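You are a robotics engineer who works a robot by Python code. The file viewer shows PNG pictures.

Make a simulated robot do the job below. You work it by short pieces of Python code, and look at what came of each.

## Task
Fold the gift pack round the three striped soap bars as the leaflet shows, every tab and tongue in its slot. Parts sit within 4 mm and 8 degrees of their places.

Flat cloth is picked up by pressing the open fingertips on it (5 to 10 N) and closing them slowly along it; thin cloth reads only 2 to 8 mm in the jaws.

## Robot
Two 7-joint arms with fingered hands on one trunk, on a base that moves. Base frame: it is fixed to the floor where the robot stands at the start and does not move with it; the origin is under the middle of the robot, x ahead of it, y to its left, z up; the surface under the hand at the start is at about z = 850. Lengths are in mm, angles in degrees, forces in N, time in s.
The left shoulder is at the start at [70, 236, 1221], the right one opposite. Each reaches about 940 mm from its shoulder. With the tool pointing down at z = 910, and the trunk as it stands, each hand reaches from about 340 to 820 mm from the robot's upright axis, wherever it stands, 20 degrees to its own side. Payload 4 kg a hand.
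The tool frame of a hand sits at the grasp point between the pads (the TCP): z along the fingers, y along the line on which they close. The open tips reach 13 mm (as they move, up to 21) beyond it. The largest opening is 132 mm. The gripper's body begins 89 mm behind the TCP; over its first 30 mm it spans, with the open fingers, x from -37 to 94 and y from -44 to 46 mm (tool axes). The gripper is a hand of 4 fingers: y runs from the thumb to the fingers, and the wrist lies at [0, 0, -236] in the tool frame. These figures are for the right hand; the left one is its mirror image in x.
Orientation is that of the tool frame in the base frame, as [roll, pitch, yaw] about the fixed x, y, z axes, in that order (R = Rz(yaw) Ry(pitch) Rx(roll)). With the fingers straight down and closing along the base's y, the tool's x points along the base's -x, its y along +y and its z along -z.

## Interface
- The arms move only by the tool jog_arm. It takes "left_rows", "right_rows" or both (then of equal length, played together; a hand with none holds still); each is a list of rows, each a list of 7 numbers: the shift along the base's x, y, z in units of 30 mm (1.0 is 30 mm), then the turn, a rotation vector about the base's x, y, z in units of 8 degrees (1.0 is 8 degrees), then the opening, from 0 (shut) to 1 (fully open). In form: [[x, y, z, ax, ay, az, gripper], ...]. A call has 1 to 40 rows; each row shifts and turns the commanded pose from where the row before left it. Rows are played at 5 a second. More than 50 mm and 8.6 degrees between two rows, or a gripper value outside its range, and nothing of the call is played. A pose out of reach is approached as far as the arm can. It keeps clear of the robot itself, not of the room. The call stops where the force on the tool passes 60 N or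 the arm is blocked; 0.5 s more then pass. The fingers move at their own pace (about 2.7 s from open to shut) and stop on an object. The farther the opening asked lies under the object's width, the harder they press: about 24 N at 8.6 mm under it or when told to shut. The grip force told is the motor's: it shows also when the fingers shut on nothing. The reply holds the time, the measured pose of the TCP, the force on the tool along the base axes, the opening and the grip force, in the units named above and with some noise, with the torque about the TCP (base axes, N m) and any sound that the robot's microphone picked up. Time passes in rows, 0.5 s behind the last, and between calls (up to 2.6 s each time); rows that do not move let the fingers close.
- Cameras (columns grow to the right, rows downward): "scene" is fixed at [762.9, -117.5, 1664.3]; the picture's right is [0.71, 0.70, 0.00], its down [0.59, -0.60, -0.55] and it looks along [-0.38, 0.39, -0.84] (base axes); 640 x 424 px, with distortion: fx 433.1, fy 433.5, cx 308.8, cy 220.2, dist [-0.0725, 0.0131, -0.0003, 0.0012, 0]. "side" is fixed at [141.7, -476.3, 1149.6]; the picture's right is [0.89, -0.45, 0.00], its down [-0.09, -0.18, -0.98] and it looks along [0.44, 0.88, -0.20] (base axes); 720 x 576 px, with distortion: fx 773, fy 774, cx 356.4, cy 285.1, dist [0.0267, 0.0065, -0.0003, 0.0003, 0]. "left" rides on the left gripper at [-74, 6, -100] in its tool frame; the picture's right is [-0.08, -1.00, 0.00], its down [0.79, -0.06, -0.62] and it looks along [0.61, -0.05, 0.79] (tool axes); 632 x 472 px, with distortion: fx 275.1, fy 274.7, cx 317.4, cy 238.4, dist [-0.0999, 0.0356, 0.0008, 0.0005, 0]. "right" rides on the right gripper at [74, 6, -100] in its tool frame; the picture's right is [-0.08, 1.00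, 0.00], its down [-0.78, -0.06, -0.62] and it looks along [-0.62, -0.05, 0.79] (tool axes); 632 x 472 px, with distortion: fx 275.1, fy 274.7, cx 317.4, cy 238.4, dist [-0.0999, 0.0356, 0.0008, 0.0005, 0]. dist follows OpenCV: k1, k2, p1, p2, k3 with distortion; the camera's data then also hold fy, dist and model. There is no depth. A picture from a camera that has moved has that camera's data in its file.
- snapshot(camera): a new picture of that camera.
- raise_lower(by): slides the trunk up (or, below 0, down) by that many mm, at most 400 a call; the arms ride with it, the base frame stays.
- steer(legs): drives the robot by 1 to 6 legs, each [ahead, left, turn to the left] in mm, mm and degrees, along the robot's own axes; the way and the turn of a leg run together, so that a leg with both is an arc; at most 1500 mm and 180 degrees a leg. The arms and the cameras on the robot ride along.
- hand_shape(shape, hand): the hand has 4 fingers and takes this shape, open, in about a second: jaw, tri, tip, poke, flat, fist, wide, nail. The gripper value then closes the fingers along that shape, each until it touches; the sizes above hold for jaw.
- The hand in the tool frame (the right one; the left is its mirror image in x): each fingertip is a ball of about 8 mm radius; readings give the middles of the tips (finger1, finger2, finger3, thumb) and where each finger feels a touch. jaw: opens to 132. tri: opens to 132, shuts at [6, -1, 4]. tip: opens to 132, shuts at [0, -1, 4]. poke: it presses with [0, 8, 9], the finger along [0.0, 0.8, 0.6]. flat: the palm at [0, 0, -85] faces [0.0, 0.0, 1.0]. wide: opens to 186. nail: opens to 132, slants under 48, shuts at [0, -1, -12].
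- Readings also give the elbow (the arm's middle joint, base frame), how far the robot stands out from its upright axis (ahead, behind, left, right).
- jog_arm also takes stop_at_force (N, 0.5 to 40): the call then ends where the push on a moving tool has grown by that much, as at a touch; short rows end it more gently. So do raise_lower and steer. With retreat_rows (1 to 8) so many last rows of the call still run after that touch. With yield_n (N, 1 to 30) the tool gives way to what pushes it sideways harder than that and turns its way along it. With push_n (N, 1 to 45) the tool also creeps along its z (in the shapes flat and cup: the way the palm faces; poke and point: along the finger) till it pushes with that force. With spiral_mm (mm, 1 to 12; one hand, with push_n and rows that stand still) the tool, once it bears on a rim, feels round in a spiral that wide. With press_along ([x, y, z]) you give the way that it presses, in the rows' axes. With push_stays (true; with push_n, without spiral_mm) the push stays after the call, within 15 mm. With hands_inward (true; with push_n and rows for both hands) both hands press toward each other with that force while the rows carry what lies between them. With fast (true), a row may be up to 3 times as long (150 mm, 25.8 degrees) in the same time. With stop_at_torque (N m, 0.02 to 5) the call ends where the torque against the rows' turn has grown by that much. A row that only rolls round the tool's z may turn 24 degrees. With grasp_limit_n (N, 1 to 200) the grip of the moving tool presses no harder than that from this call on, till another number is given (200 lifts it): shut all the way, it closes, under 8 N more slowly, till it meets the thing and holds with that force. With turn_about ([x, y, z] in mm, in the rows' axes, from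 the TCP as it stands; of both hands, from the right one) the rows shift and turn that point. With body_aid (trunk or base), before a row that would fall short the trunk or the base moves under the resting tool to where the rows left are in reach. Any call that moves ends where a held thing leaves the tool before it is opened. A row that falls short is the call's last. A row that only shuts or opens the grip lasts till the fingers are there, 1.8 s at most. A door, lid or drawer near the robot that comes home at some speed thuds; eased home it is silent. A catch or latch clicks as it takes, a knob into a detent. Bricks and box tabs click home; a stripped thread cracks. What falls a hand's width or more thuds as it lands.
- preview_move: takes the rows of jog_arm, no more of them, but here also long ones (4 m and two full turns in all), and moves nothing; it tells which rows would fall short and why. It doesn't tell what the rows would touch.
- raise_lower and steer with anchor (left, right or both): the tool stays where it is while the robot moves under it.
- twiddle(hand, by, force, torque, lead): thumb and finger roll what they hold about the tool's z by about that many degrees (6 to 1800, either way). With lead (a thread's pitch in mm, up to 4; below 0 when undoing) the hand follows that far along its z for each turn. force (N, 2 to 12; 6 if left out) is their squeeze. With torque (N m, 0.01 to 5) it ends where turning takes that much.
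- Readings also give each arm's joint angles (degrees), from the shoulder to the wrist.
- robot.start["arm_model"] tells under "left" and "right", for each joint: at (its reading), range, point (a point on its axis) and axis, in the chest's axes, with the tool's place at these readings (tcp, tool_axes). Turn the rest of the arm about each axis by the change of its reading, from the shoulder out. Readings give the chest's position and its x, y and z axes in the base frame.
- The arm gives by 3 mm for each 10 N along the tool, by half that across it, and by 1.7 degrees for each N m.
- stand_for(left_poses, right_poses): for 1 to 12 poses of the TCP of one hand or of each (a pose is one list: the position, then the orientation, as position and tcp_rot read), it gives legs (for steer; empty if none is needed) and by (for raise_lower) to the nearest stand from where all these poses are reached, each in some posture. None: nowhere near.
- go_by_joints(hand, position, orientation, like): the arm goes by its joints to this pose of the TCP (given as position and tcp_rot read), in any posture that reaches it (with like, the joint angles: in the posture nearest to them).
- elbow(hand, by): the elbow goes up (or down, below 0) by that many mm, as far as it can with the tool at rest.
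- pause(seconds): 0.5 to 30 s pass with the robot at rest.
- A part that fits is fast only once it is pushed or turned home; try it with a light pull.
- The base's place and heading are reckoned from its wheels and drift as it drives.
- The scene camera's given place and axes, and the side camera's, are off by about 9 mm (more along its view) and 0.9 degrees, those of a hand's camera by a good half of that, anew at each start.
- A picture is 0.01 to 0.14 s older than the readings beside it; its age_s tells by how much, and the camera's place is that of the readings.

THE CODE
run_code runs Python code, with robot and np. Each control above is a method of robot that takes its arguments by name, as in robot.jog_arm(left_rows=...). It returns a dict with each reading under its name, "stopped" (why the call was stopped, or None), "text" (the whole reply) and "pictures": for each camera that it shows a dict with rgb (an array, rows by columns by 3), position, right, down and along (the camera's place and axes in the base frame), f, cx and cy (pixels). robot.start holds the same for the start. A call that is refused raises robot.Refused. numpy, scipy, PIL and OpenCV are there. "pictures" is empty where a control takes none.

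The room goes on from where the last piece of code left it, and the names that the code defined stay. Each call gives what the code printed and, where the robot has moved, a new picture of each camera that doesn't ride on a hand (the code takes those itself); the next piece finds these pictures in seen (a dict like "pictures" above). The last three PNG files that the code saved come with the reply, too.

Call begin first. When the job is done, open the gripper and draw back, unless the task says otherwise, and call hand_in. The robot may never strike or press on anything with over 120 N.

Request:
begin()

```text
The code runs in /workdir/runs/start0.
t: 0.0
left_position: [341.8, 444.0, 1101.1]
left_tcp_rot: [-179.9, -0.2, -180.0]
left_force: [-0.1, 0.0, 0.5]
left_moment: [0.02, 0.02, -0.04]
left_finger_gap: 132.1
left_gripper_force: 0.1
left_shape: jaw
left_fingertips: [[-22.9, 73.3, 5.5], [0.2, 74.1, 4.7], [23.0, 73.7, 5.1], [-0.4, -75.5, 4.0]]
left_joint angles: [13.2, 131.3, -4.1, 126.7, -71.9, 38.3, -143.5]
left_elbow: [49.8, 494.2, 1448.8]
right_position: [558.5, 49.8, 1128.4]
right_tcp_rot: [-179.9, 0.0, 180.0]
right_force: [-0.2, 0.0, -0.5]
right_moment: [0.0, -0.01, -0.02]
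right_finger_gap: 131.9
right_gripper_force: 0.0
right_shape: jaw
right_fingertips: [[22.7, 74.5, 4.8], [-0.1, 74.0, 5.9], [-24.1, 73.9, 5.1], [0.3, -74.3, 4.3]]
right_joint angles: [128.0, -7.2, -113.7, 63.6, -83.6, 45.9, 65.3]
right_elbow: [343.8, -161.5, 1422.9]
trunk travel left (down, up): [-700.0, 240.0]
robot x, y, heading: [0.9, -0.6, 0.0]
stands out: [612.0, 288.0, 584.0, 298.0]
chest position: [4.5, 3.4, 1220.6]
chest axes: [[1.0, 0.0, -0.0028], [0.0, 1.0, -0.002], [0.0028, 0.002, 1.0]]
at 0 s; pictures: scene, side
```

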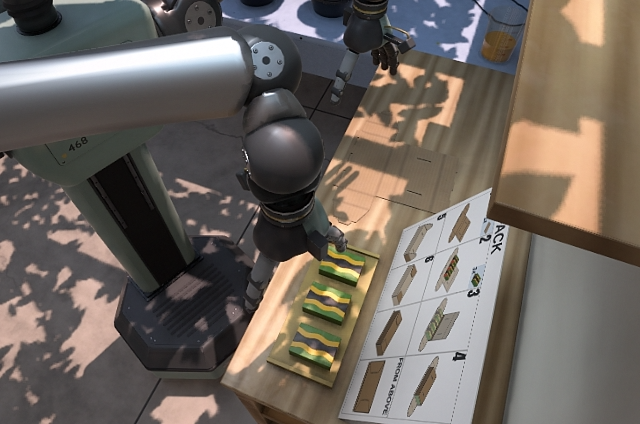

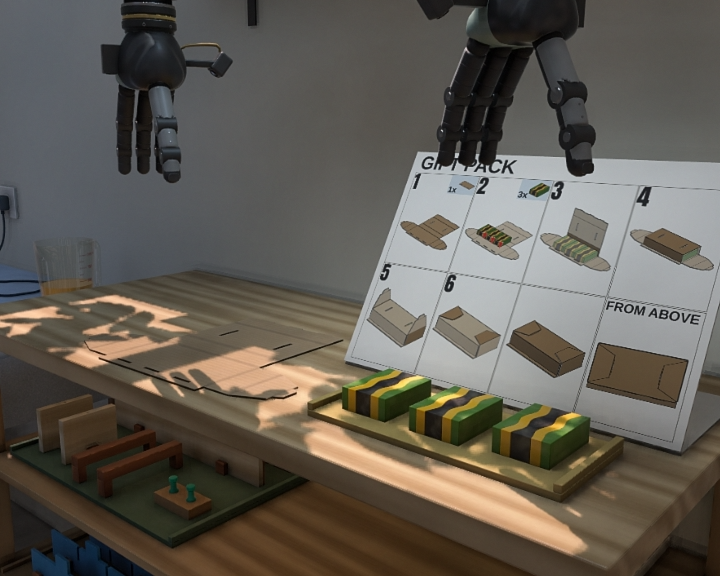

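```python
from PIL import Image
import cv2, time
print(robot.start.keys())
print(robot.start['arm_model'])
def save(p,name,scale=1,crop=None):
    im=Image.fromarray(p['rgb'] if isinstance(p,dict) else p)
    if crop: im=im.crop(crop)
    if scale!=1: im=im.resize((int(im.width*scale),int(im.height*scale)),Image.LANCZOS)
    im.save(name)
r=robot.snapshot(camera='left'); pl=r['pictures']['left']; print({k:v for k,v in pl.items() if k!='rgb'})
r=robot.snapshot(camera='right'); pr=r['pictures']['right']
save(pl,'l.png',2); save(pr,'r.png',2)
save(robot.start['pictures']['side'],'s.png',3.5,(340,140,720,460))
```

```text
dict_keys(['stopped', 'text', 't', 'left_position', 'left_tcp_rot', 'left_force', 'left_moment', 'left_finger_gap', 'left_gripper_force', 'left_shape', 'left_fingertips', 'left_joint angles', 'left_elbow', 'right_position', 'right_tcp_rot', 'right_force', 'right_moment', 'right_finger_gap', 'right_gripper_force', 'right_shape', 'right_fingertips', 'right_joint angles', 'right_elbow', 'trunk travel left (down, up)', 'robot x, y, heading', 'stands out', 'chest position', 'chest axes', 'pictures', 'arm_model'])
{'left': {'at': [13.24, 131.31, -4.07, 126.68, -71.94, 38.28, -143.47], 'range': [[-66.0, 170.0], [-23.0, 147.0], [-147.0, 147.0], [2.0, 144.0], [-84.0, 84.0], [-115.0, 115.0], [-172.0, 172.0]], 'point': [[66.6, 159.9, 0.8], [66.6, 233.1, 0.9], [50.7, 311.3, 68.0], [44.3, 495.1, 230.1], [305.3, 399.8, 182.3], [334.5, 439.0, 120.9], [334.8, 439.2, 65.9]], 'axis': [[0.0, -1.0, -0.002], [0.9728, -0.0005, 0.2317], [0.153, -0.7499, -0.6436], [0.1047, 0.6599, -0.744], [-0.4642, -0.6292, -0.6234], [-0.8037, 0.595, -0.002], [-0.0046, -0.0028, 1.0]], 'slides': [False, False, False, False, False, False, False], 'tcp': [335.6, 439.7, -115.4], 'tool_axes': [[-1.0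, -0.0004, -0.0046], [-0.0004, 1.0, 0.0028], [0.0046, 0.0028, -1.0]]}, 'right': {'at': [127.99, -7.22, -113.7, 63.61, -83.65, 45.92, 65.3], 'range': [[-66.0, 170.0], [-23.0, 147.0], [-147.0, 147.0], [2.0, 144.0], [-84.0, 84.0], [-115.0, 115.0], [-172.0, 172.0]], 'point': [[66.6, -164.7, 0.1], [66.6, -237.9, 0.0], [147.9, -224.9, 63.9], [342.6, -166.2, 200.9], [499.1, 68.3, 203.1], [550.5, 44.9, 148.7], [550.8, 45.0, 93.7]], 'axis': [[0.0, -1.0, -0.002], [0.6178, 0.0015, -0.7864], [0.7801, 0.1244, 0.6131], [-0.6054, 0.3973, 0.6897], [0.6287, -0.2927, 0.7205], [0.4181, 0.9084, 0.0042], [0.0045, 0.0025, -1.0]], 'slides': [False, False, False, False, False, False, False], 'tcp': [551.6, 45.5, -87.6], 'tool_axes': [[-1.0, 0.0003, -0.0045], [0.0002, 1.0, 0.0025], [0.0045, 0.0025, -1.0]]}}
{'position': array([ 415.7,  449.9, 1201.7]), 'right': array([ 0.0777, -0.997 ,  0.0016]), 'down': array([-0.7838, -0.0601,  0.6182]), 'along': array([-0.6162, -0.0494, -0.786 ]), 'f': 275.1, 'cx': 317.4, 'cy': 238.4, 'fy': 274.7, 'dist': array([-0.0999,  0.0356,  0.0008,  0.0005,  0.    ]), 'model': 'radial', 'age_s': 0.036}
at 0 s; pictures: l.png, r.png, s.png
```

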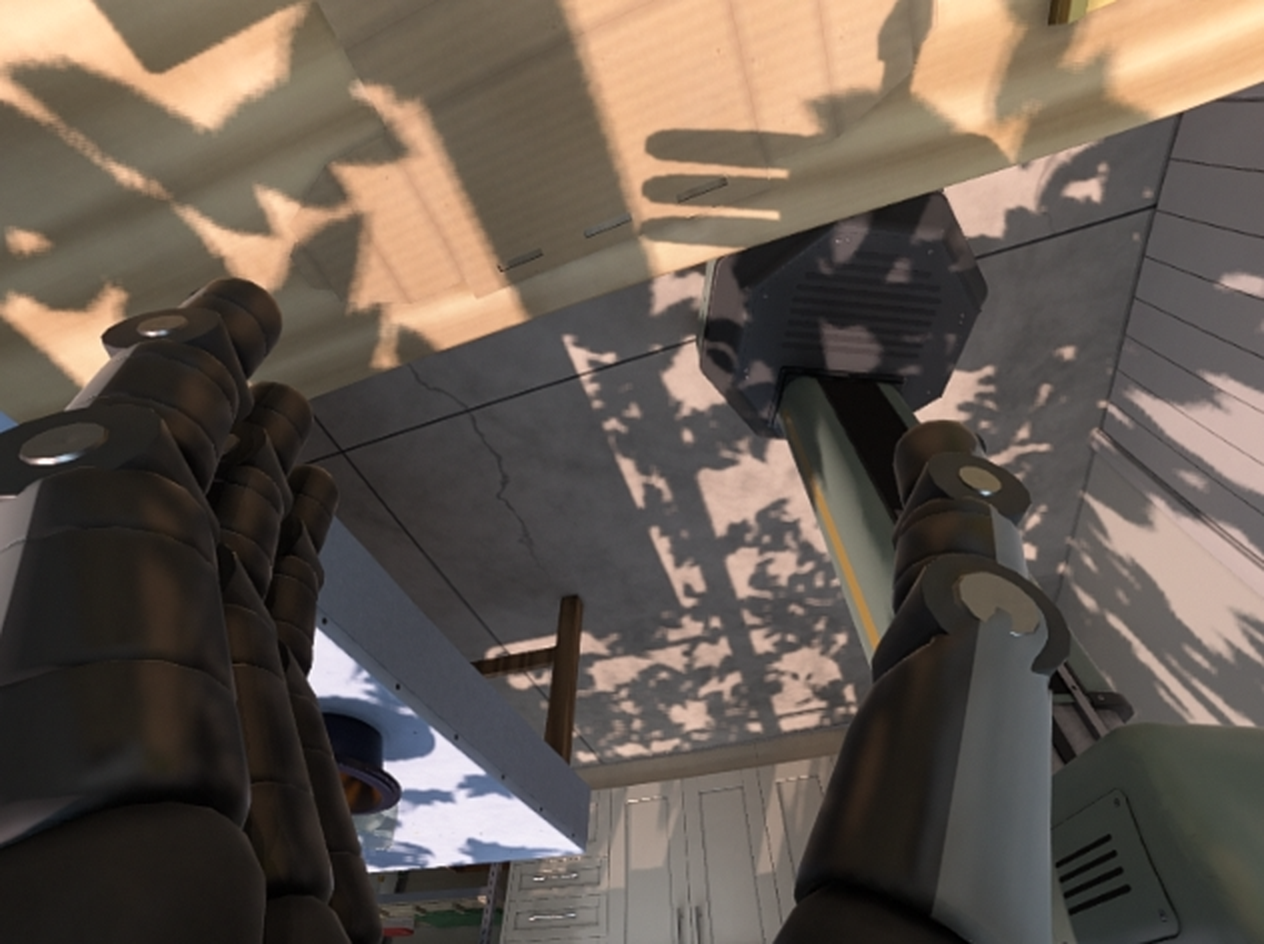

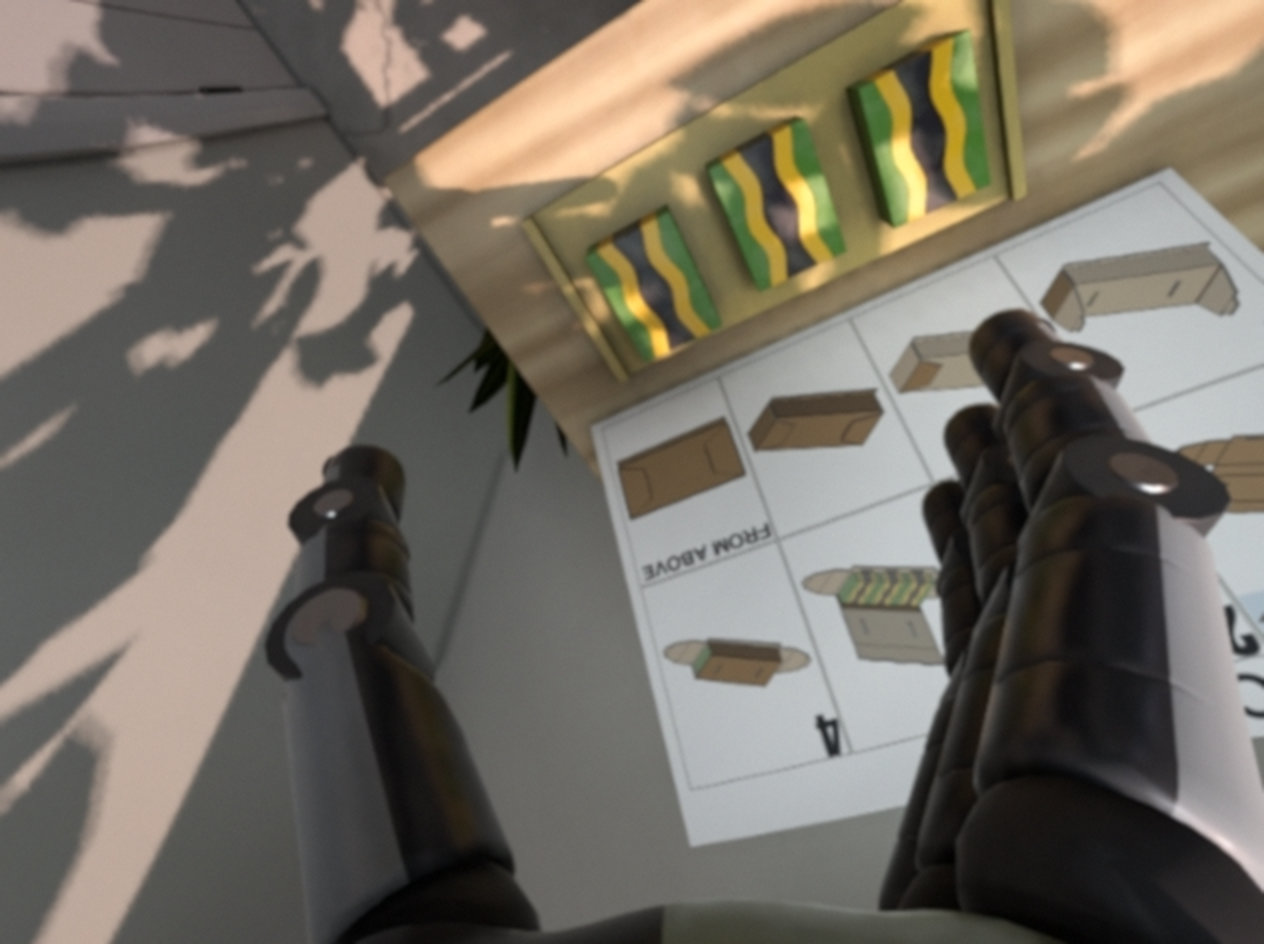

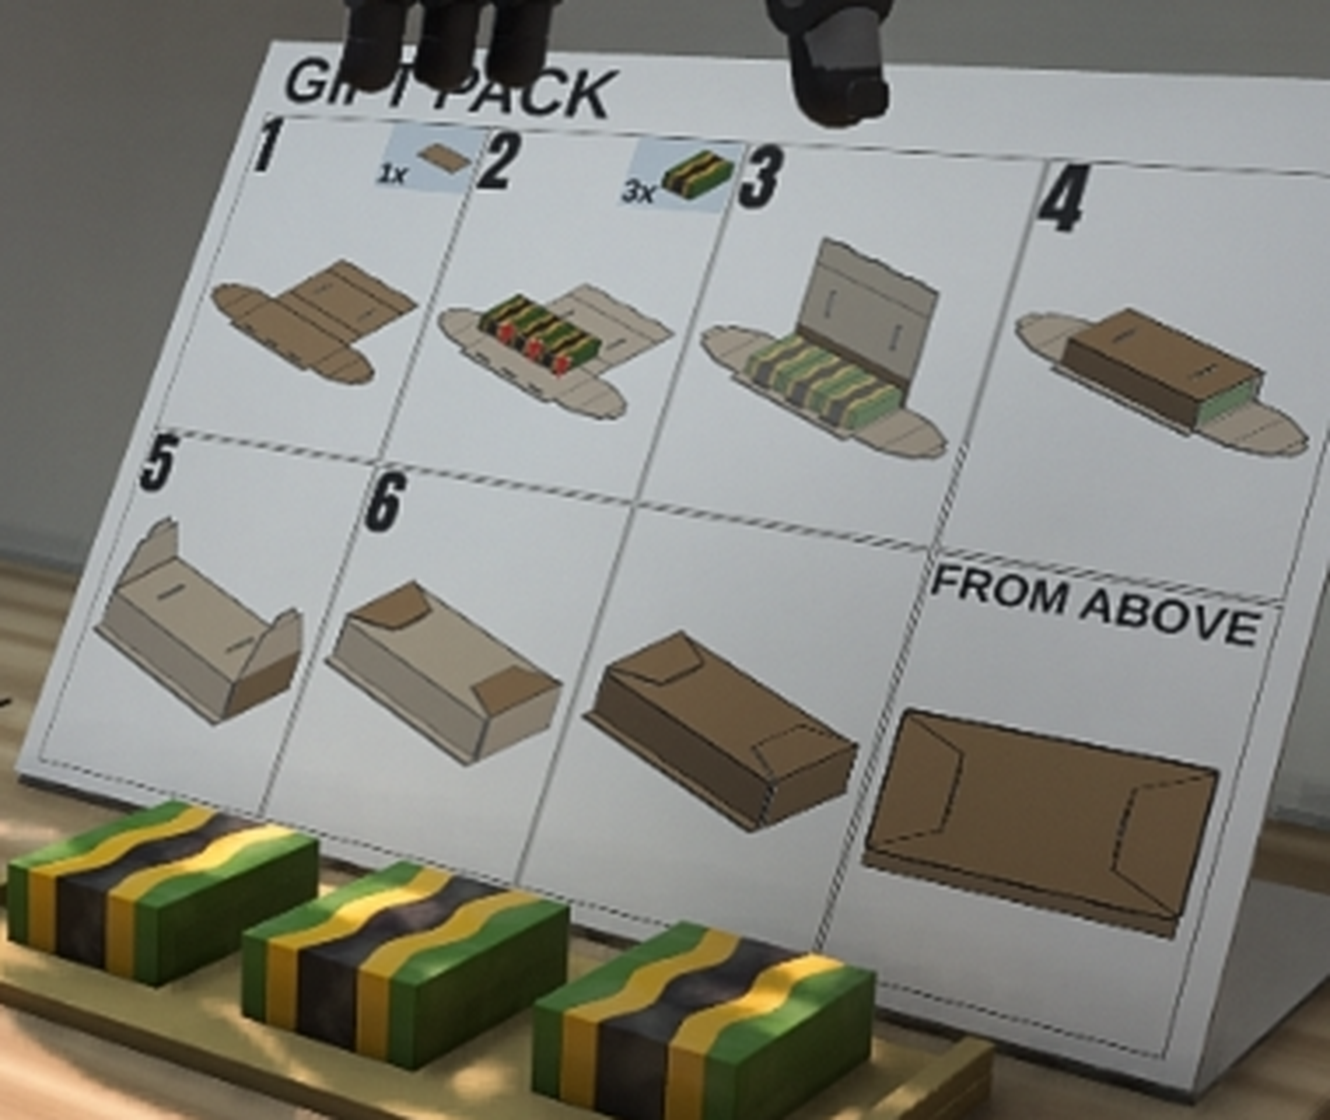

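```python
from scipy.spatial.transform import Rotation as Rot
np.set_printoptions(precision=1,suppress=True,linewidth=160)
def camR(p): 
    R=np.array([p['right'],p['down'],p['along']],float)
    U,S,Vt=np.linalg.svd(R); return U@Vt
def camK(p): return np.array([[p['f'],0,p['cx']],[0,p.get('fy',p['f']),p['cy']],[0,0,1.]])
def proj(p,P):
    P=np.asarray(P,float); sh=P.shape
    Q=(P.reshape(-1,3)-p['position'])@camR(p).T
    x=Q[:,0]/Q[:,2]; y=Q[:,1]/Q[:,2]; k1,k2,p1,p2,k3=p['dist']
    r2=x*x+y*y; d=1+k1*r2+k2*r2**2+k3*r2**3
    xd=x*d+2*p1*x*y+p2*(r2+2*x*x); yd=y*d+p1*(r2+2*y*y)+2*p2*x*y
    uv=np.stack([p['f']*xd+p['cx'],p.get('fy',p['f'])*yd+p['cy']],1)
    uv[(Q[:,2]<=0)|(r2>4)]=-1e4
    return uv.reshape(sh[:-1]+(2,))
def ray(p,uv):
    n=cv2.undistortPointsIter(np.array(uv,float).reshape(-1,1,2),camK(p),np.array(p['dist'],float),None,None,(3,50,1e-9)).reshape(-1,2)
    d=np.c_[n,np.ones(len(n))]@camR(p)
    return d/np.linalg.norm(d,axis=1)[:,None]
def onz(p,uv,z):
    d=ray(p,uv); t=(z-p['position'][2])/d[:,2]
    return p['position']+d*t[:,None]
def tri(obs):
    A=np.zeros((3,3)); b=np.zeros(3)
    for p,uv in obs:
        d=ray(p,uv)[0]; M=np.eye(3)-np.outer(d,d); A+=M; b+=M@p['position']
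    X=np.linalg.solve(A,b)
    return X,[np.round(proj(p,X)-np.array(uv),1) for p,uv in obs]
def ortho(p,x0,x1,y0,y1,z,s=2,grid=50,name=None):
    # up = +x, left=+y
    xs=x1-(np.arange(int((x1-x0)*s))+.5)/s; ys=y1-(np.arange(int((y1-y0)*s))+.5)/s
    X,Y=np.meshgrid(xs,ys,indexing='ij')
    uv=proj(p,np.stack([X,Y,np.full_like(X,z)],-1)).astype(np.float32)
    im=cv2.remap(p['rgb'],uv[...,0],uv[...,1],cv2.INTER_CUBIC)
    if grid:
        for x in range(int(np.ceil(x0/grid))*grid,int(x1)+1,grid):
            v=int((x1-x)*s); cv2.line(im,(0,v),(14,v),(255,0,0),1); cv2.putText(im,str(x),(16,v+4),0,0.45,(255,0,0),1)
            for y in range(int(np.ceil(y0/grid))*grid,int(y1)+1,grid):
                u=int((y1-y)*s); cv2.drawMarker(im,(u,v),(0,0,255),0,7,1)
        for y in range(int(np.ceil(y0/grid))*grid,int(y1)+1,grid):
            u=int((y1-y)*s); cv2.line(im,(u,0),(u,14),(255,0,0),1); cv2.putText(im,str(y),(u-12,28),0,0.45,(255,0,0),1)
    if name: Image.fromarray(im).save(name)
    return im
P0=robot.start['pictures']
ortho(P0['scene'],150,800,-200,750,850,1.5,name='a.png')
ortho(P0['side'],150,800,-200,750,850,1.5,name='b.png')
ortho(pl,150,800,-200,750,850,1.5,name='c.png')
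```

```text
at 0 s; pictures: a.png, b.png, c.png
```

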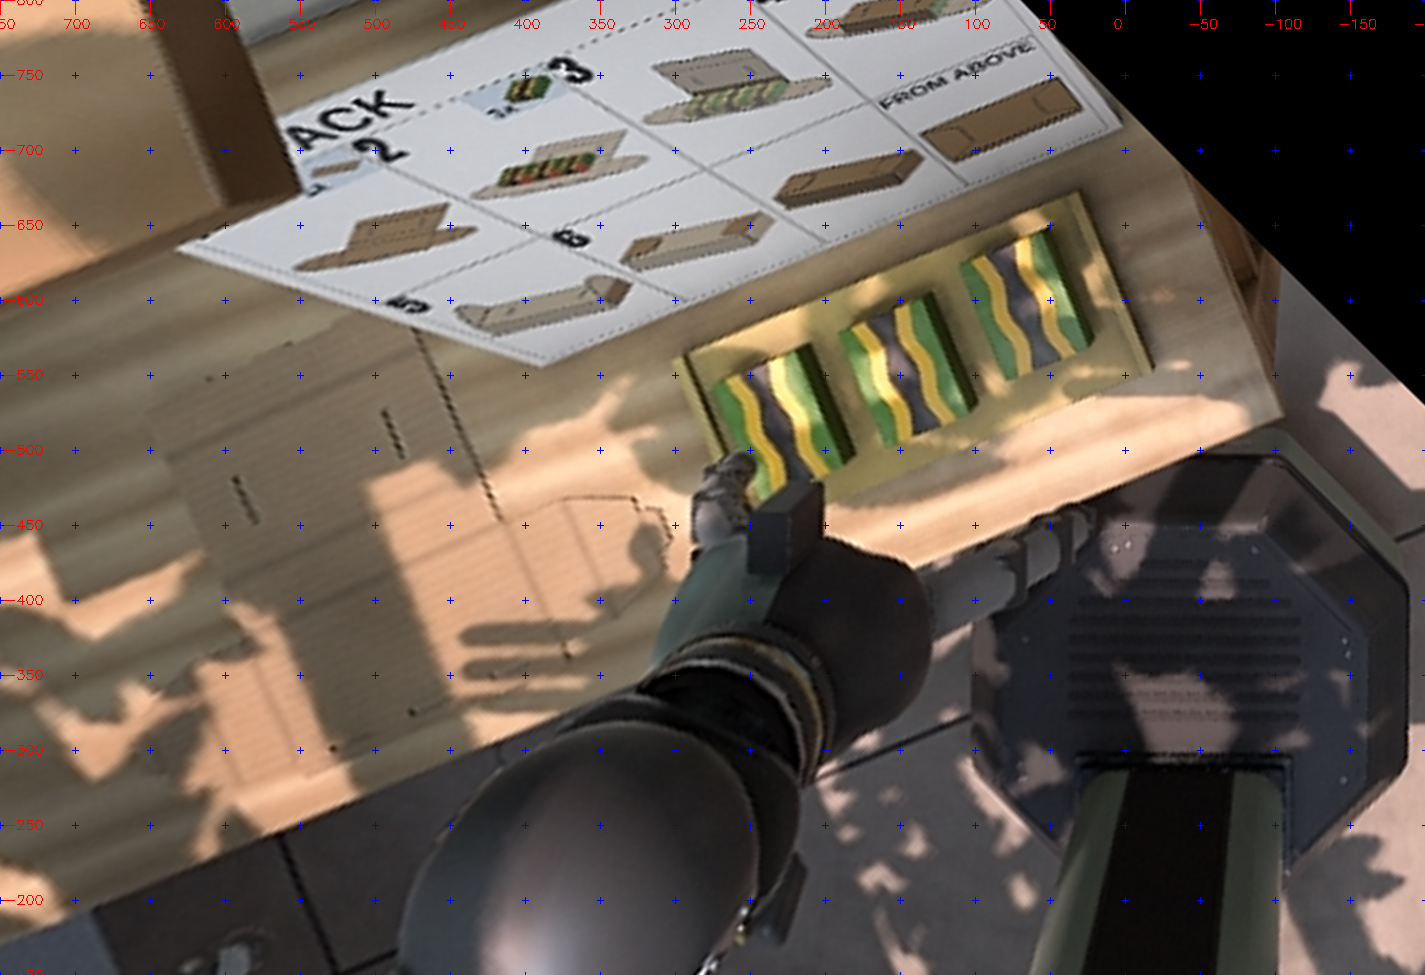

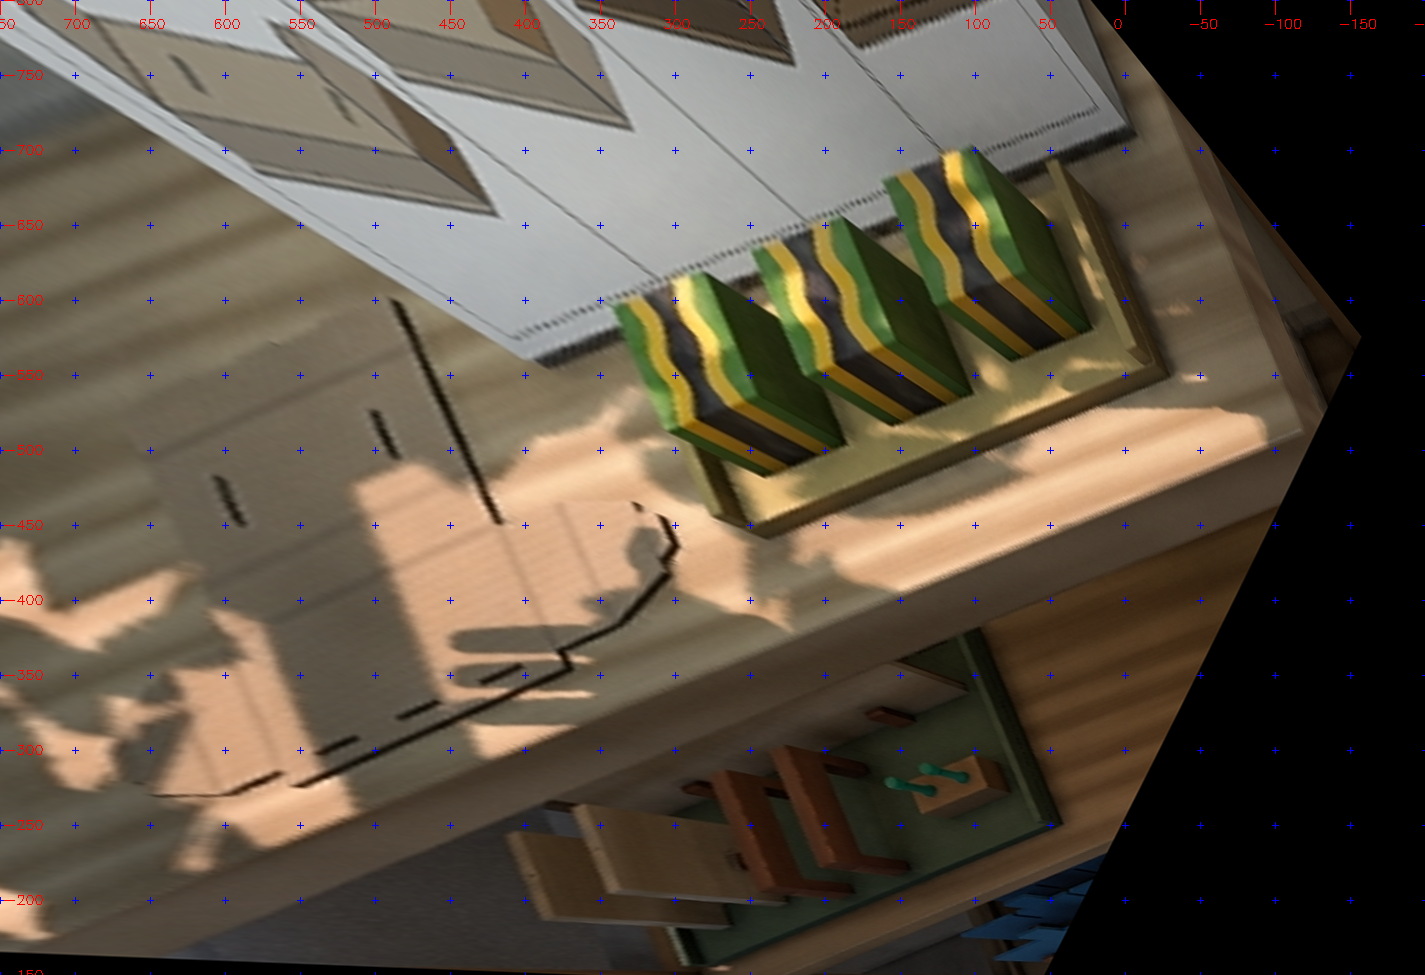

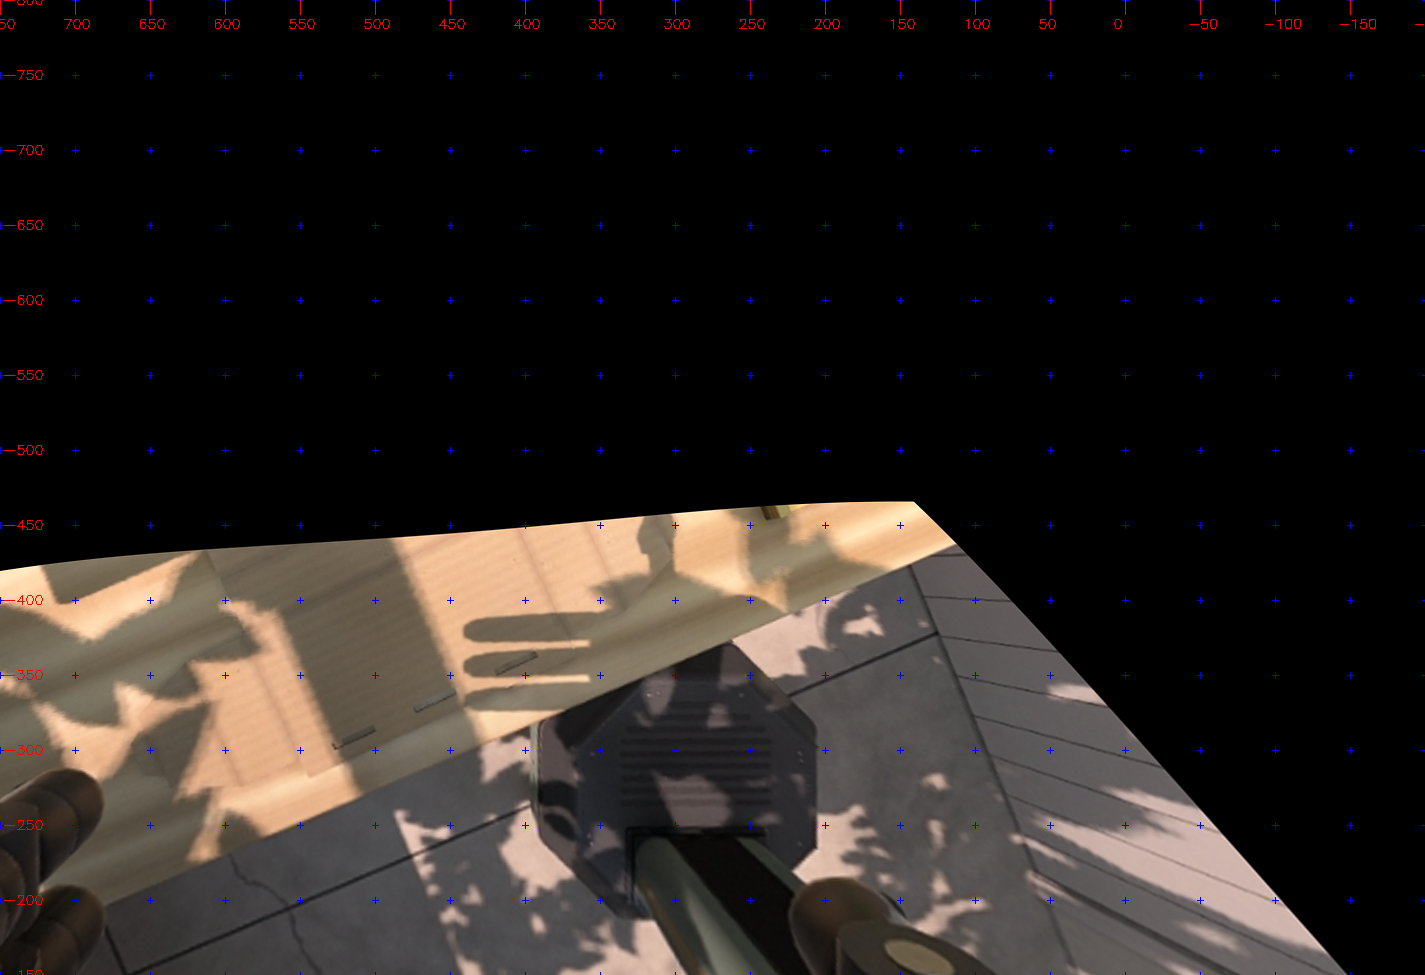

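```python
n_=np.array([np.cos(np.radians(21.5)),np.sin(np.radians(21.5)),0]); t_=np.array([-n_[1],n_[0],0])
for z in [1200,1250,1300,1350,1400,1450]:
    Q=onz(P0['scene'],[(492,203),(530,0),(640,250)],z); print(z,[(round(q@n_),round(q@t_)) for q in Q])
Q=onz(P0['scene'],[(506,420),(533,235),(222,380),(375,45),(515,75)],850); print([(round(q@n_),round(q@t_)) for q in Q])
Q=onz(P0['side'],[(195,270),(350,292)],850); print([(round(q@n_),round(q@t_)) for q in Q])
for z in [700,750,800,850]:
    Q=onz(pl,[(292,425),(160,308)],z); print(z,Q,[(round(q@n_),round(q@t_)) for q in Q])
print(onz(pl,[(278,385)],0))
S=dict(robot.start)
def upd(r):
    for k,v in r.items():
        if k not in('pictures',): S[k]=v
    return r
def pose(h): return np.array(S[h+'_position'],float), Rot.from_euler('xyz',S[h+'_tcp_rot'],degrees=True)
def snap(c):
    r=robot.snapshot(camera=c); return r['pictures'][c]
print(robot.snapshot(camera='left')['text'])
```

```text
1200 [(761, 9), (748, 549), (952, 13)]
1250 [(750, -34), (739, 448), (921, -31)]
1300 [(740, -76), (731, 347), (891, -74)]
1350 [(730, -119), (722, 246), (860, -117)]
1400 [(720, -162), (713, 145), (829, -160)]
1450 [(710, -205), (704, 44), (798, -204)]
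[(943, -152), (933, 258), (449, -285), (391, 772), (816, 806)]
[(924, 835), (981, 443)]
700 [[-1279.4   456.2   700. ]
 [ -281.4   872.9   700. ]] [(-1023, 893), (58, 915)]
750 [[-1110.5   455.5   750. ]
 [ -211.9   830.8   750. ]] [(-866, 831), (107, 851)]
800 [[-941.6  454.9  800. ]
 [-142.4  788.6  800. ]] [(-709, 768), (157, 786)]
850 [[-772.6  454.3  850. ]
 [ -73.   746.5  850. ]] [(-552, 706), (206, 721)]
[[-2427.1   623.9     0. ]]
taken
at 0 s; pictures: none, as the robot has not moved
```

```python
CMD={h:pose(h) for h in('left','right')}
GR={'left':1.0,'right':1.0}
def rows_between(p0,R0,p1,R1,n,g):
    dp=(p1-p0)/n; dr=(R1*R0.inv()).as_rotvec(degrees=True)/n
    return [list(dp/30)+list(dr/8)+[g] for _ in range(n)]
def nsteps(p0,R0,p1,R1,step=25,astep=7):
    return max(1,int(np.ceil(max(np.linalg.norm(p1-p0)/step,np.degrees((R1*R0.inv()).magnitude())/astep)-1e-6)))
def brief(r,hs=('left','right')):
    for h in hs:
        if h+'_position' in r:
            print(h[0].upper(),np.array(r[h+'_position']),np.array(r[h+'_tcp_rot']),'F',np.array(r[h+'_force']),'gap',r[h+'_finger_gap'],'gf',r[h+'_gripper_force'],'q',np.round(r[h+'_joint angles']).astype(int))
    if r.get('stopped'): print('STOPPED',r['stopped'])
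    known=('t:','left_','right_','trunk travel','robot x','stands out','chest ')
    for l in r['text'].split('\n'):
        if l and (not l.startswith(known) or 'touch' in l or 'mean' in l): print('   >',l)
def down(yaw): # fingers down; yaw=0: tool y along +y, tool x along -x
    return Rot.from_euler('z',yaw,degrees=True)*Rot.from_matrix(np.diag([-1.,1,-1]))
rows=[[0,0,0,0,0,7.5/8,1.0] for _ in range(27)]
for r_ in rows: r_[0]=-20/30/27; r_[1]=0; r_[2]=0
print(robot.preview_move(left_rows=rows)['text'])
r=upd(robot.jog_arm(left_rows=rows)); print(r['text']); 
p=snap('left'); save(p,'l.png',2); L1=p
```

```text
every row is in reach
left fingertips at the last pose, as now bent (base frame): [[329.0, 366.0, 1097.0], [350.0, 375.0, 1097.0], [371.0, 383.0, 1097.0], [292.0, 513.0, 1098.0]]
t: 6.7
left_position: [322.8, 442.4, 1103.3]
left_tcp_rot: [179.9, 0.0, 22.6]
left_force: [-0.3, 0.1, 0.6]
left_moment: [0.04, -0.01, 0.0]
left_finger_gap: 132.1
left_gripper_force: 0.1
left_shape: jaw
left_fingertips: [[-22.9, 73.3, 5.5], [0.2, 74.1, 4.7], [23.0, 73.7, 5.1], [-0.4, -75.5, 4.0]]
left_joint angles: [18.5, 131.0, -6.7, 129.8, -73.3, 38.6, 58.9]
left_elbow: [24.6, 500.6, 1446.2]
right_position: [558.6, 49.7, 1128.8]
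right_tcp_rot: [-179.9, 0.0, 180.0]
right_force: [0.0, 0.8, 1.2]
right_moment: [-0.02, 0.01, 0.04]
right_finger_gap: 131.9
right_gripper_force: 0.0
right_shape: jaw
right_fingertips: [[22.7, 74.5, 4.8], [-0.1, 74.0, 5.9], [-24.1, 73.9, 5.1], [0.3, -74.3, 4.3]]
right_joint angles: [128.0, -7.4, -113.9, 63.4, -83.7, 46.1, 65.1]
right_elbow: [343.8, -161.5, 1422.9]
left joints allow a turn about the tool's z of: [230.0, -110.0]
trunk travel left (down, up): [-700.0, 240.0]
robot x, y, heading: [0.9, -0.6, 0.0]
stands out: [612.0, 288.0, 587.0, 298.0]
chest position: [4.3, 3.3, 1220.9]
chest axes: [[1.0, 0.0, -0.0026], [0.0, 1.0, -0.0019], [0.0026, 0.0019, 1.0]]
at 7 s; pictures: scene, side, l.png
```

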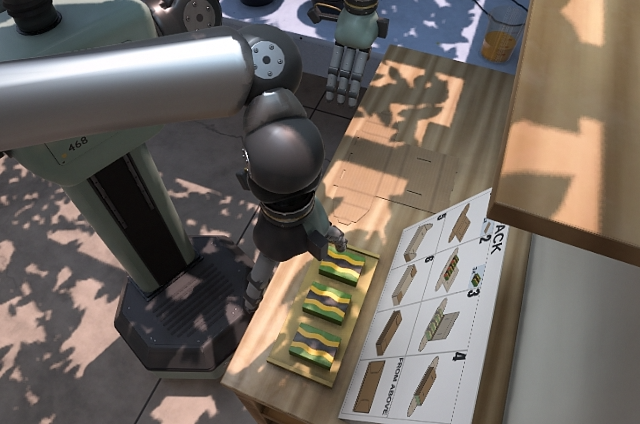

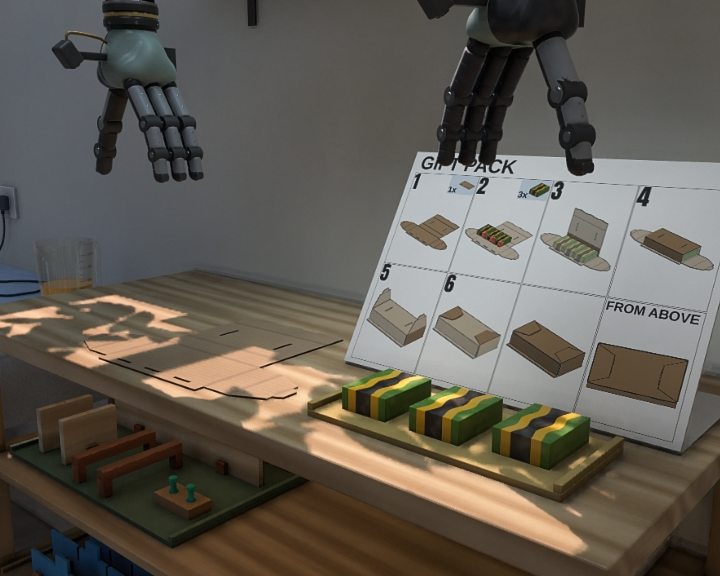

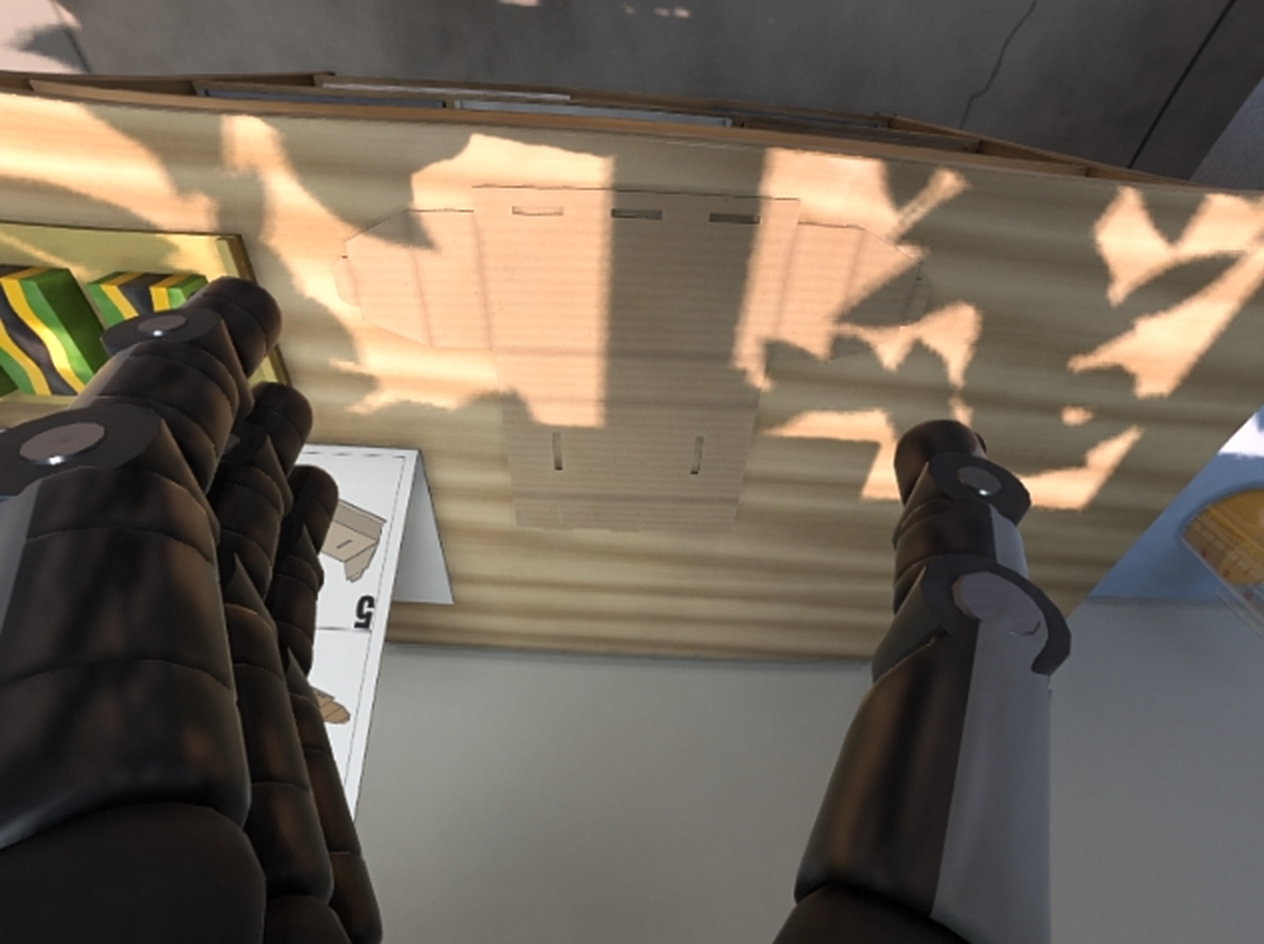

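```python
ortho(L1,220,660,250,720,852,2.5,name='a.png')
r=upd(robot.steer(legs=[[-60,0,0],[0,0,23],[53,300,0]])); print(r['text'])
```

```text
t: 11.1
left_position: [3.3, 836.4, 1101.6]
left_tcp_rot: [179.8, 0.0, 44.6]
left_force: [0.2, 0.5, 0.6]
left_moment: [-0.05, 0.0, 0.0]
left_finger_gap: 132.1
left_gripper_force: 0.1
left_shape: jaw
left_fingertips: [[-22.9, 73.3, 5.5], [0.2, 74.1, 4.7], [23.0, 73.7, 5.1], [-0.4, -75.5, 4.0]]
left_joint angles: [18.5, 130.9, -6.9, 129.7, -73.3, 38.5, 58.8]
left_elbow: [-289.8, 775.6, 1442.0]
right_position: [370.5, 559.5, 1129.1]
right_tcp_rot: [-179.8, -0.1, -157.8]
right_force: [-0.6, 0.4, -0.3]
right_moment: [0.01, 0.01, -0.02]
right_finger_gap: 131.9
right_gripper_force: 0.0
right_shape: jaw
right_fingertips: [[22.7, 74.5, 4.8], [-0.1, 74.0, 5.9], [-24.1, 73.9, 5.1], [0.3, -74.3, 4.3]]
right_joint angles: [128.0, -7.5, -113.9, 63.3, -83.7, 46.1, 65.1]
right_elbow: [255.7, 283.1, 1423.4]
trunk travel left (down, up): [-700.0, 240.0]
robot x, y, heading: [-125.5, 301.9, 22.1]
stands out: [612.0, 288.0, 588.0, 297.0]
chest position: [-125.9, 305.9, 1219.7]
chest axes: [[0.9256, 0.3785, -0.0029], [-0.3785, 0.9256, -0.0028], [0.0016, 0.0037, 1.0]]
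at 11 s; pictures: scene, side, a.png
```

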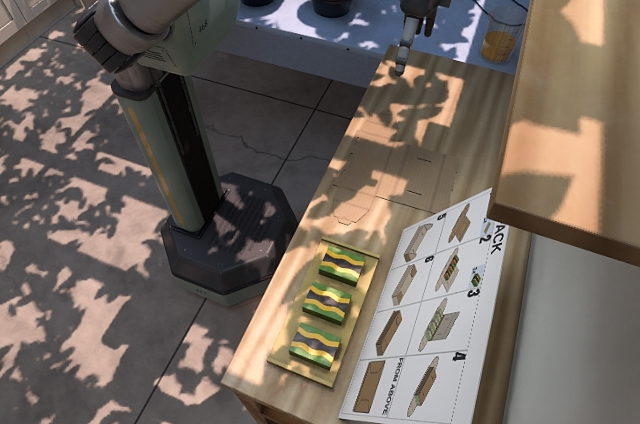

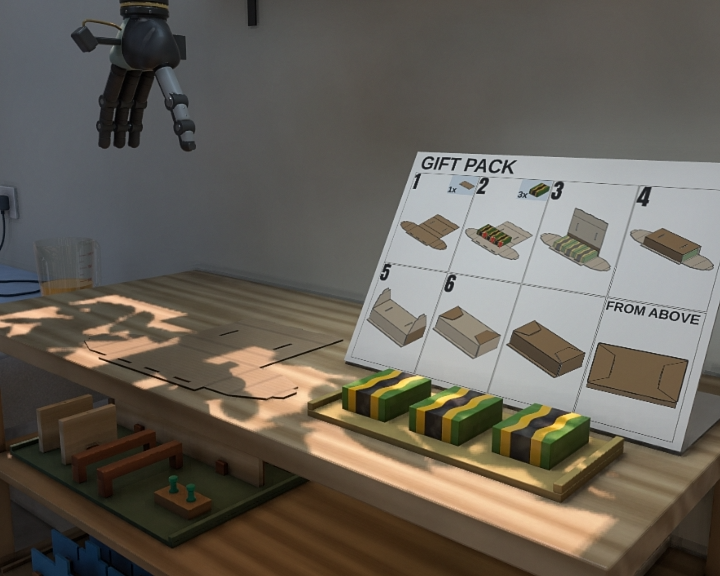

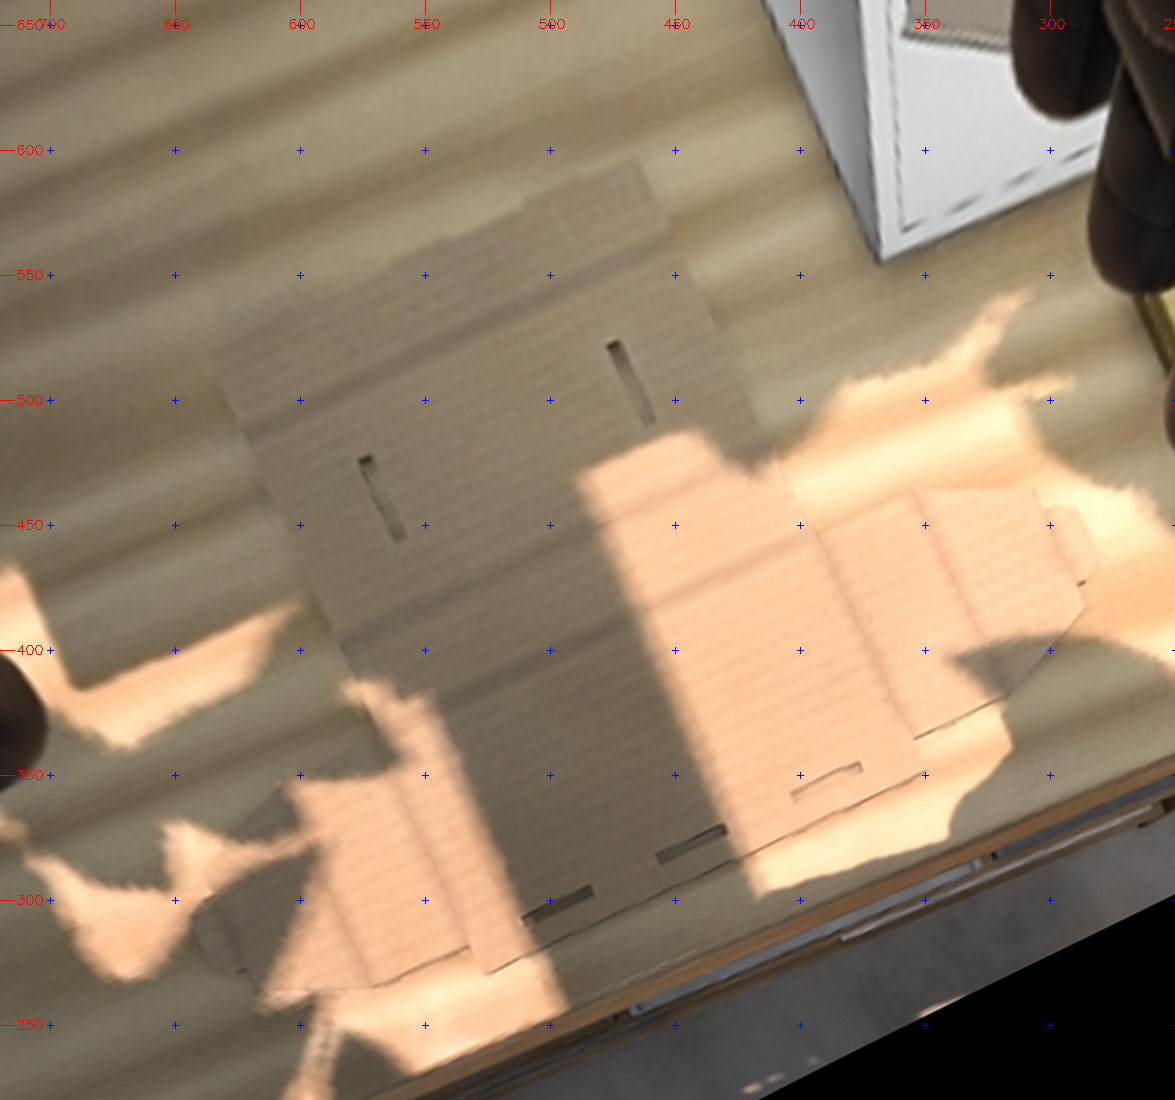

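```python
WY=24.8; WO=np.array([377.,462.,850.])
RW=Rot.from_euler('z',WY,degrees=True)
def toW(P): return RW.inv().apply(np.asarray(P,float)-WO)
def frW(p): return RW.apply(np.asarray(p,float))+WO
def poseW(h):
    p,R=pose(h); return toW(p),RW.inv()*R
def camW(p):
    q=dict(p); q['position']=toW(p['position'])
    for k in('right','down','along'): q[k]=RW.inv().apply(np.array(p[k],float))
    return q
def snapW(c): return camW(snap(c))
def rx(a): return Rot.from_euler('x',a,degrees=True)
def ry(a): return Rot.from_euler('y',a,degrees=True)
def rz(a): return Rot.from_euler('z',a,degrees=True)
def brief(r=None,hs=('left','right')):
    r=r or S
    for h in hs:
        p,R=poseW(h); M=R.as_matrix()
        print(h[0].upper(),p,'z',np.round(M[:,2]*100).astype(int),'y',np.round(M[:,1]*100).astype(int),'F',RW.inv().apply(S[h+'_force']),'gap',S[h+'_finger_gap'],'gf',S[h+'_gripper_force'],'q',np.round(S[h+'_joint angles']).astype(int))
    if r.get('stopped'): print('STOPPED',r['stopped'])
    known=('t:','left_','right_','trunk travel','robot x','stands out','chest ','left joints allow','right joints allow')
    for l in r['text'].split('\n'):
        if l and (not l.startswith(known) or 'touch' in l or 'mean' in l or 'feel' in l): print('   >',l)
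def mkrows(p0,R0,way,g0,step=25,astep=7,n=None):
    # way: list of (p,R,g) in W
    rows=[]
    for p1,R1,g in way:
        p1=p0 if p1 is None else np.array(p1,float); R1=R0 if R1 is None else R1; g=g0 if g is None else g
        k=n or nsteps(p0,R0,p1,R1,step,astep)
        dp=RW.apply((p1-p0)/k); dr=RW.apply((R1*R0.inv()).as_rotvec(degrees=True)/k)
        rows+=[[float(x) for x in list(dp/30)+list(dr/8)+[g]] for _ in range(k)]
        p0,R0,g0=p1,R1,g
    return rows,g0
def play(rowsd,hold=0,quiet=False,**kw):
    n=max(len(v) for v in rowsd.values())+hold
    for h,v in rowsd.items():
        g=v[-1][6] if v else GR[h]
        rowsd[h]=v+[[0,0,0,0,0,0,g]]*(n-len(v)); 
    for i in range(0,n,40):
        r=upd(robot.jog_arm(**{h+'_rows':v[i:i+40] for h,v in rowsd.items()},**kw))
        for h,v in rowsd.items(): GR[h]=v[i:i+40][-1][6]
        if r.get('stopped'): break
    if not quiet: brief(r,tuple(rowsd))
    return r
def mv(h,p=None,R=None,g=None,step=25,astep=7,hold=0,quiet=False,**kw):
    p0,R0=poseW(h); rows,_=mkrows(p0,R0,[(p,R,g)],GR[h],step,astep)
    return play({h:rows},hold,quiet,**kw)
def path(h,way,step=25,astep=7,hold=0,quiet=False,**kw):
    p0,R0=poseW(h); rows,_=mkrows(p0,R0,way,GR[h],step,astep)
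    return play({h:rows},hold,quiet,**kw)
def rel(h,d,g=None,step=25,hold=0,quiet=False,**kw):
    p0,R0=poseW(h); return mv(h,p0+np.array(d,float),R0,g,step,hold=hold,quiet=quiet,**kw)
def prev(h,way,step=45,astep=8):
    p0,R0=poseW(h); rows,_=mkrows(p0,R0,way,GR[h],step,astep)
    if len(rows)>40: rows,_=mkrows(p0,R0,way,GR[h],n=max(1,40//len(way)))
    t=robot.preview_move(**{h+'_rows':rows})['text']; print('PREVIEW',len(rows),'rows:',t); return t
brief()
prev('right',[((0,-330,260),down(0),None)])
prev('left',[((-20,0,130),down(180),None)])
```

```text
L [-182.2  496.6  251.6] z [   0    0 -100] y [ 34 -94   0] F [0.4 0.4 0.6] gap 132.1 gf 0.1 q [ 18 131  -7 130 -73  38  59]
R [ 35.   91.2 279.1] z [   0    0 -100] y [  5 100   0] F [-0.4  0.6 -0.3] gap 131.9 gf 0.0 q [ 128   -8 -114   63  -84   46   65]
PREVIEW 10 rows: every row is in reach
right fingertips at the last pose, as now bent (base frame): [[463.0, 219.0, 1106.0], [484.0, 229.0, 1106.0], [504.0, 238.0, 1106.0], [546.0, 93.0, 1107.0]]
PREVIEW 12 rows: left hand would fall short: row 8, 9, 10, 11, 12 (row 8: joint 1, 2, 5 at its end (1 is at the shoulder); short by 11.0 mm and 0.0 degrees; another posture of the arm reaches the last pose; with body_aid the robot looks for a place from which the rows are in reach)
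left fingertips at the last pose, as now bent (base frame): [[369.0, 375.0, 976.0], [390.0, 385.0, 976.0], [411.0, 394.0, 976.0], [327.0, 521.0, 977.0]]
at 11 s; pictures: scene, side
```

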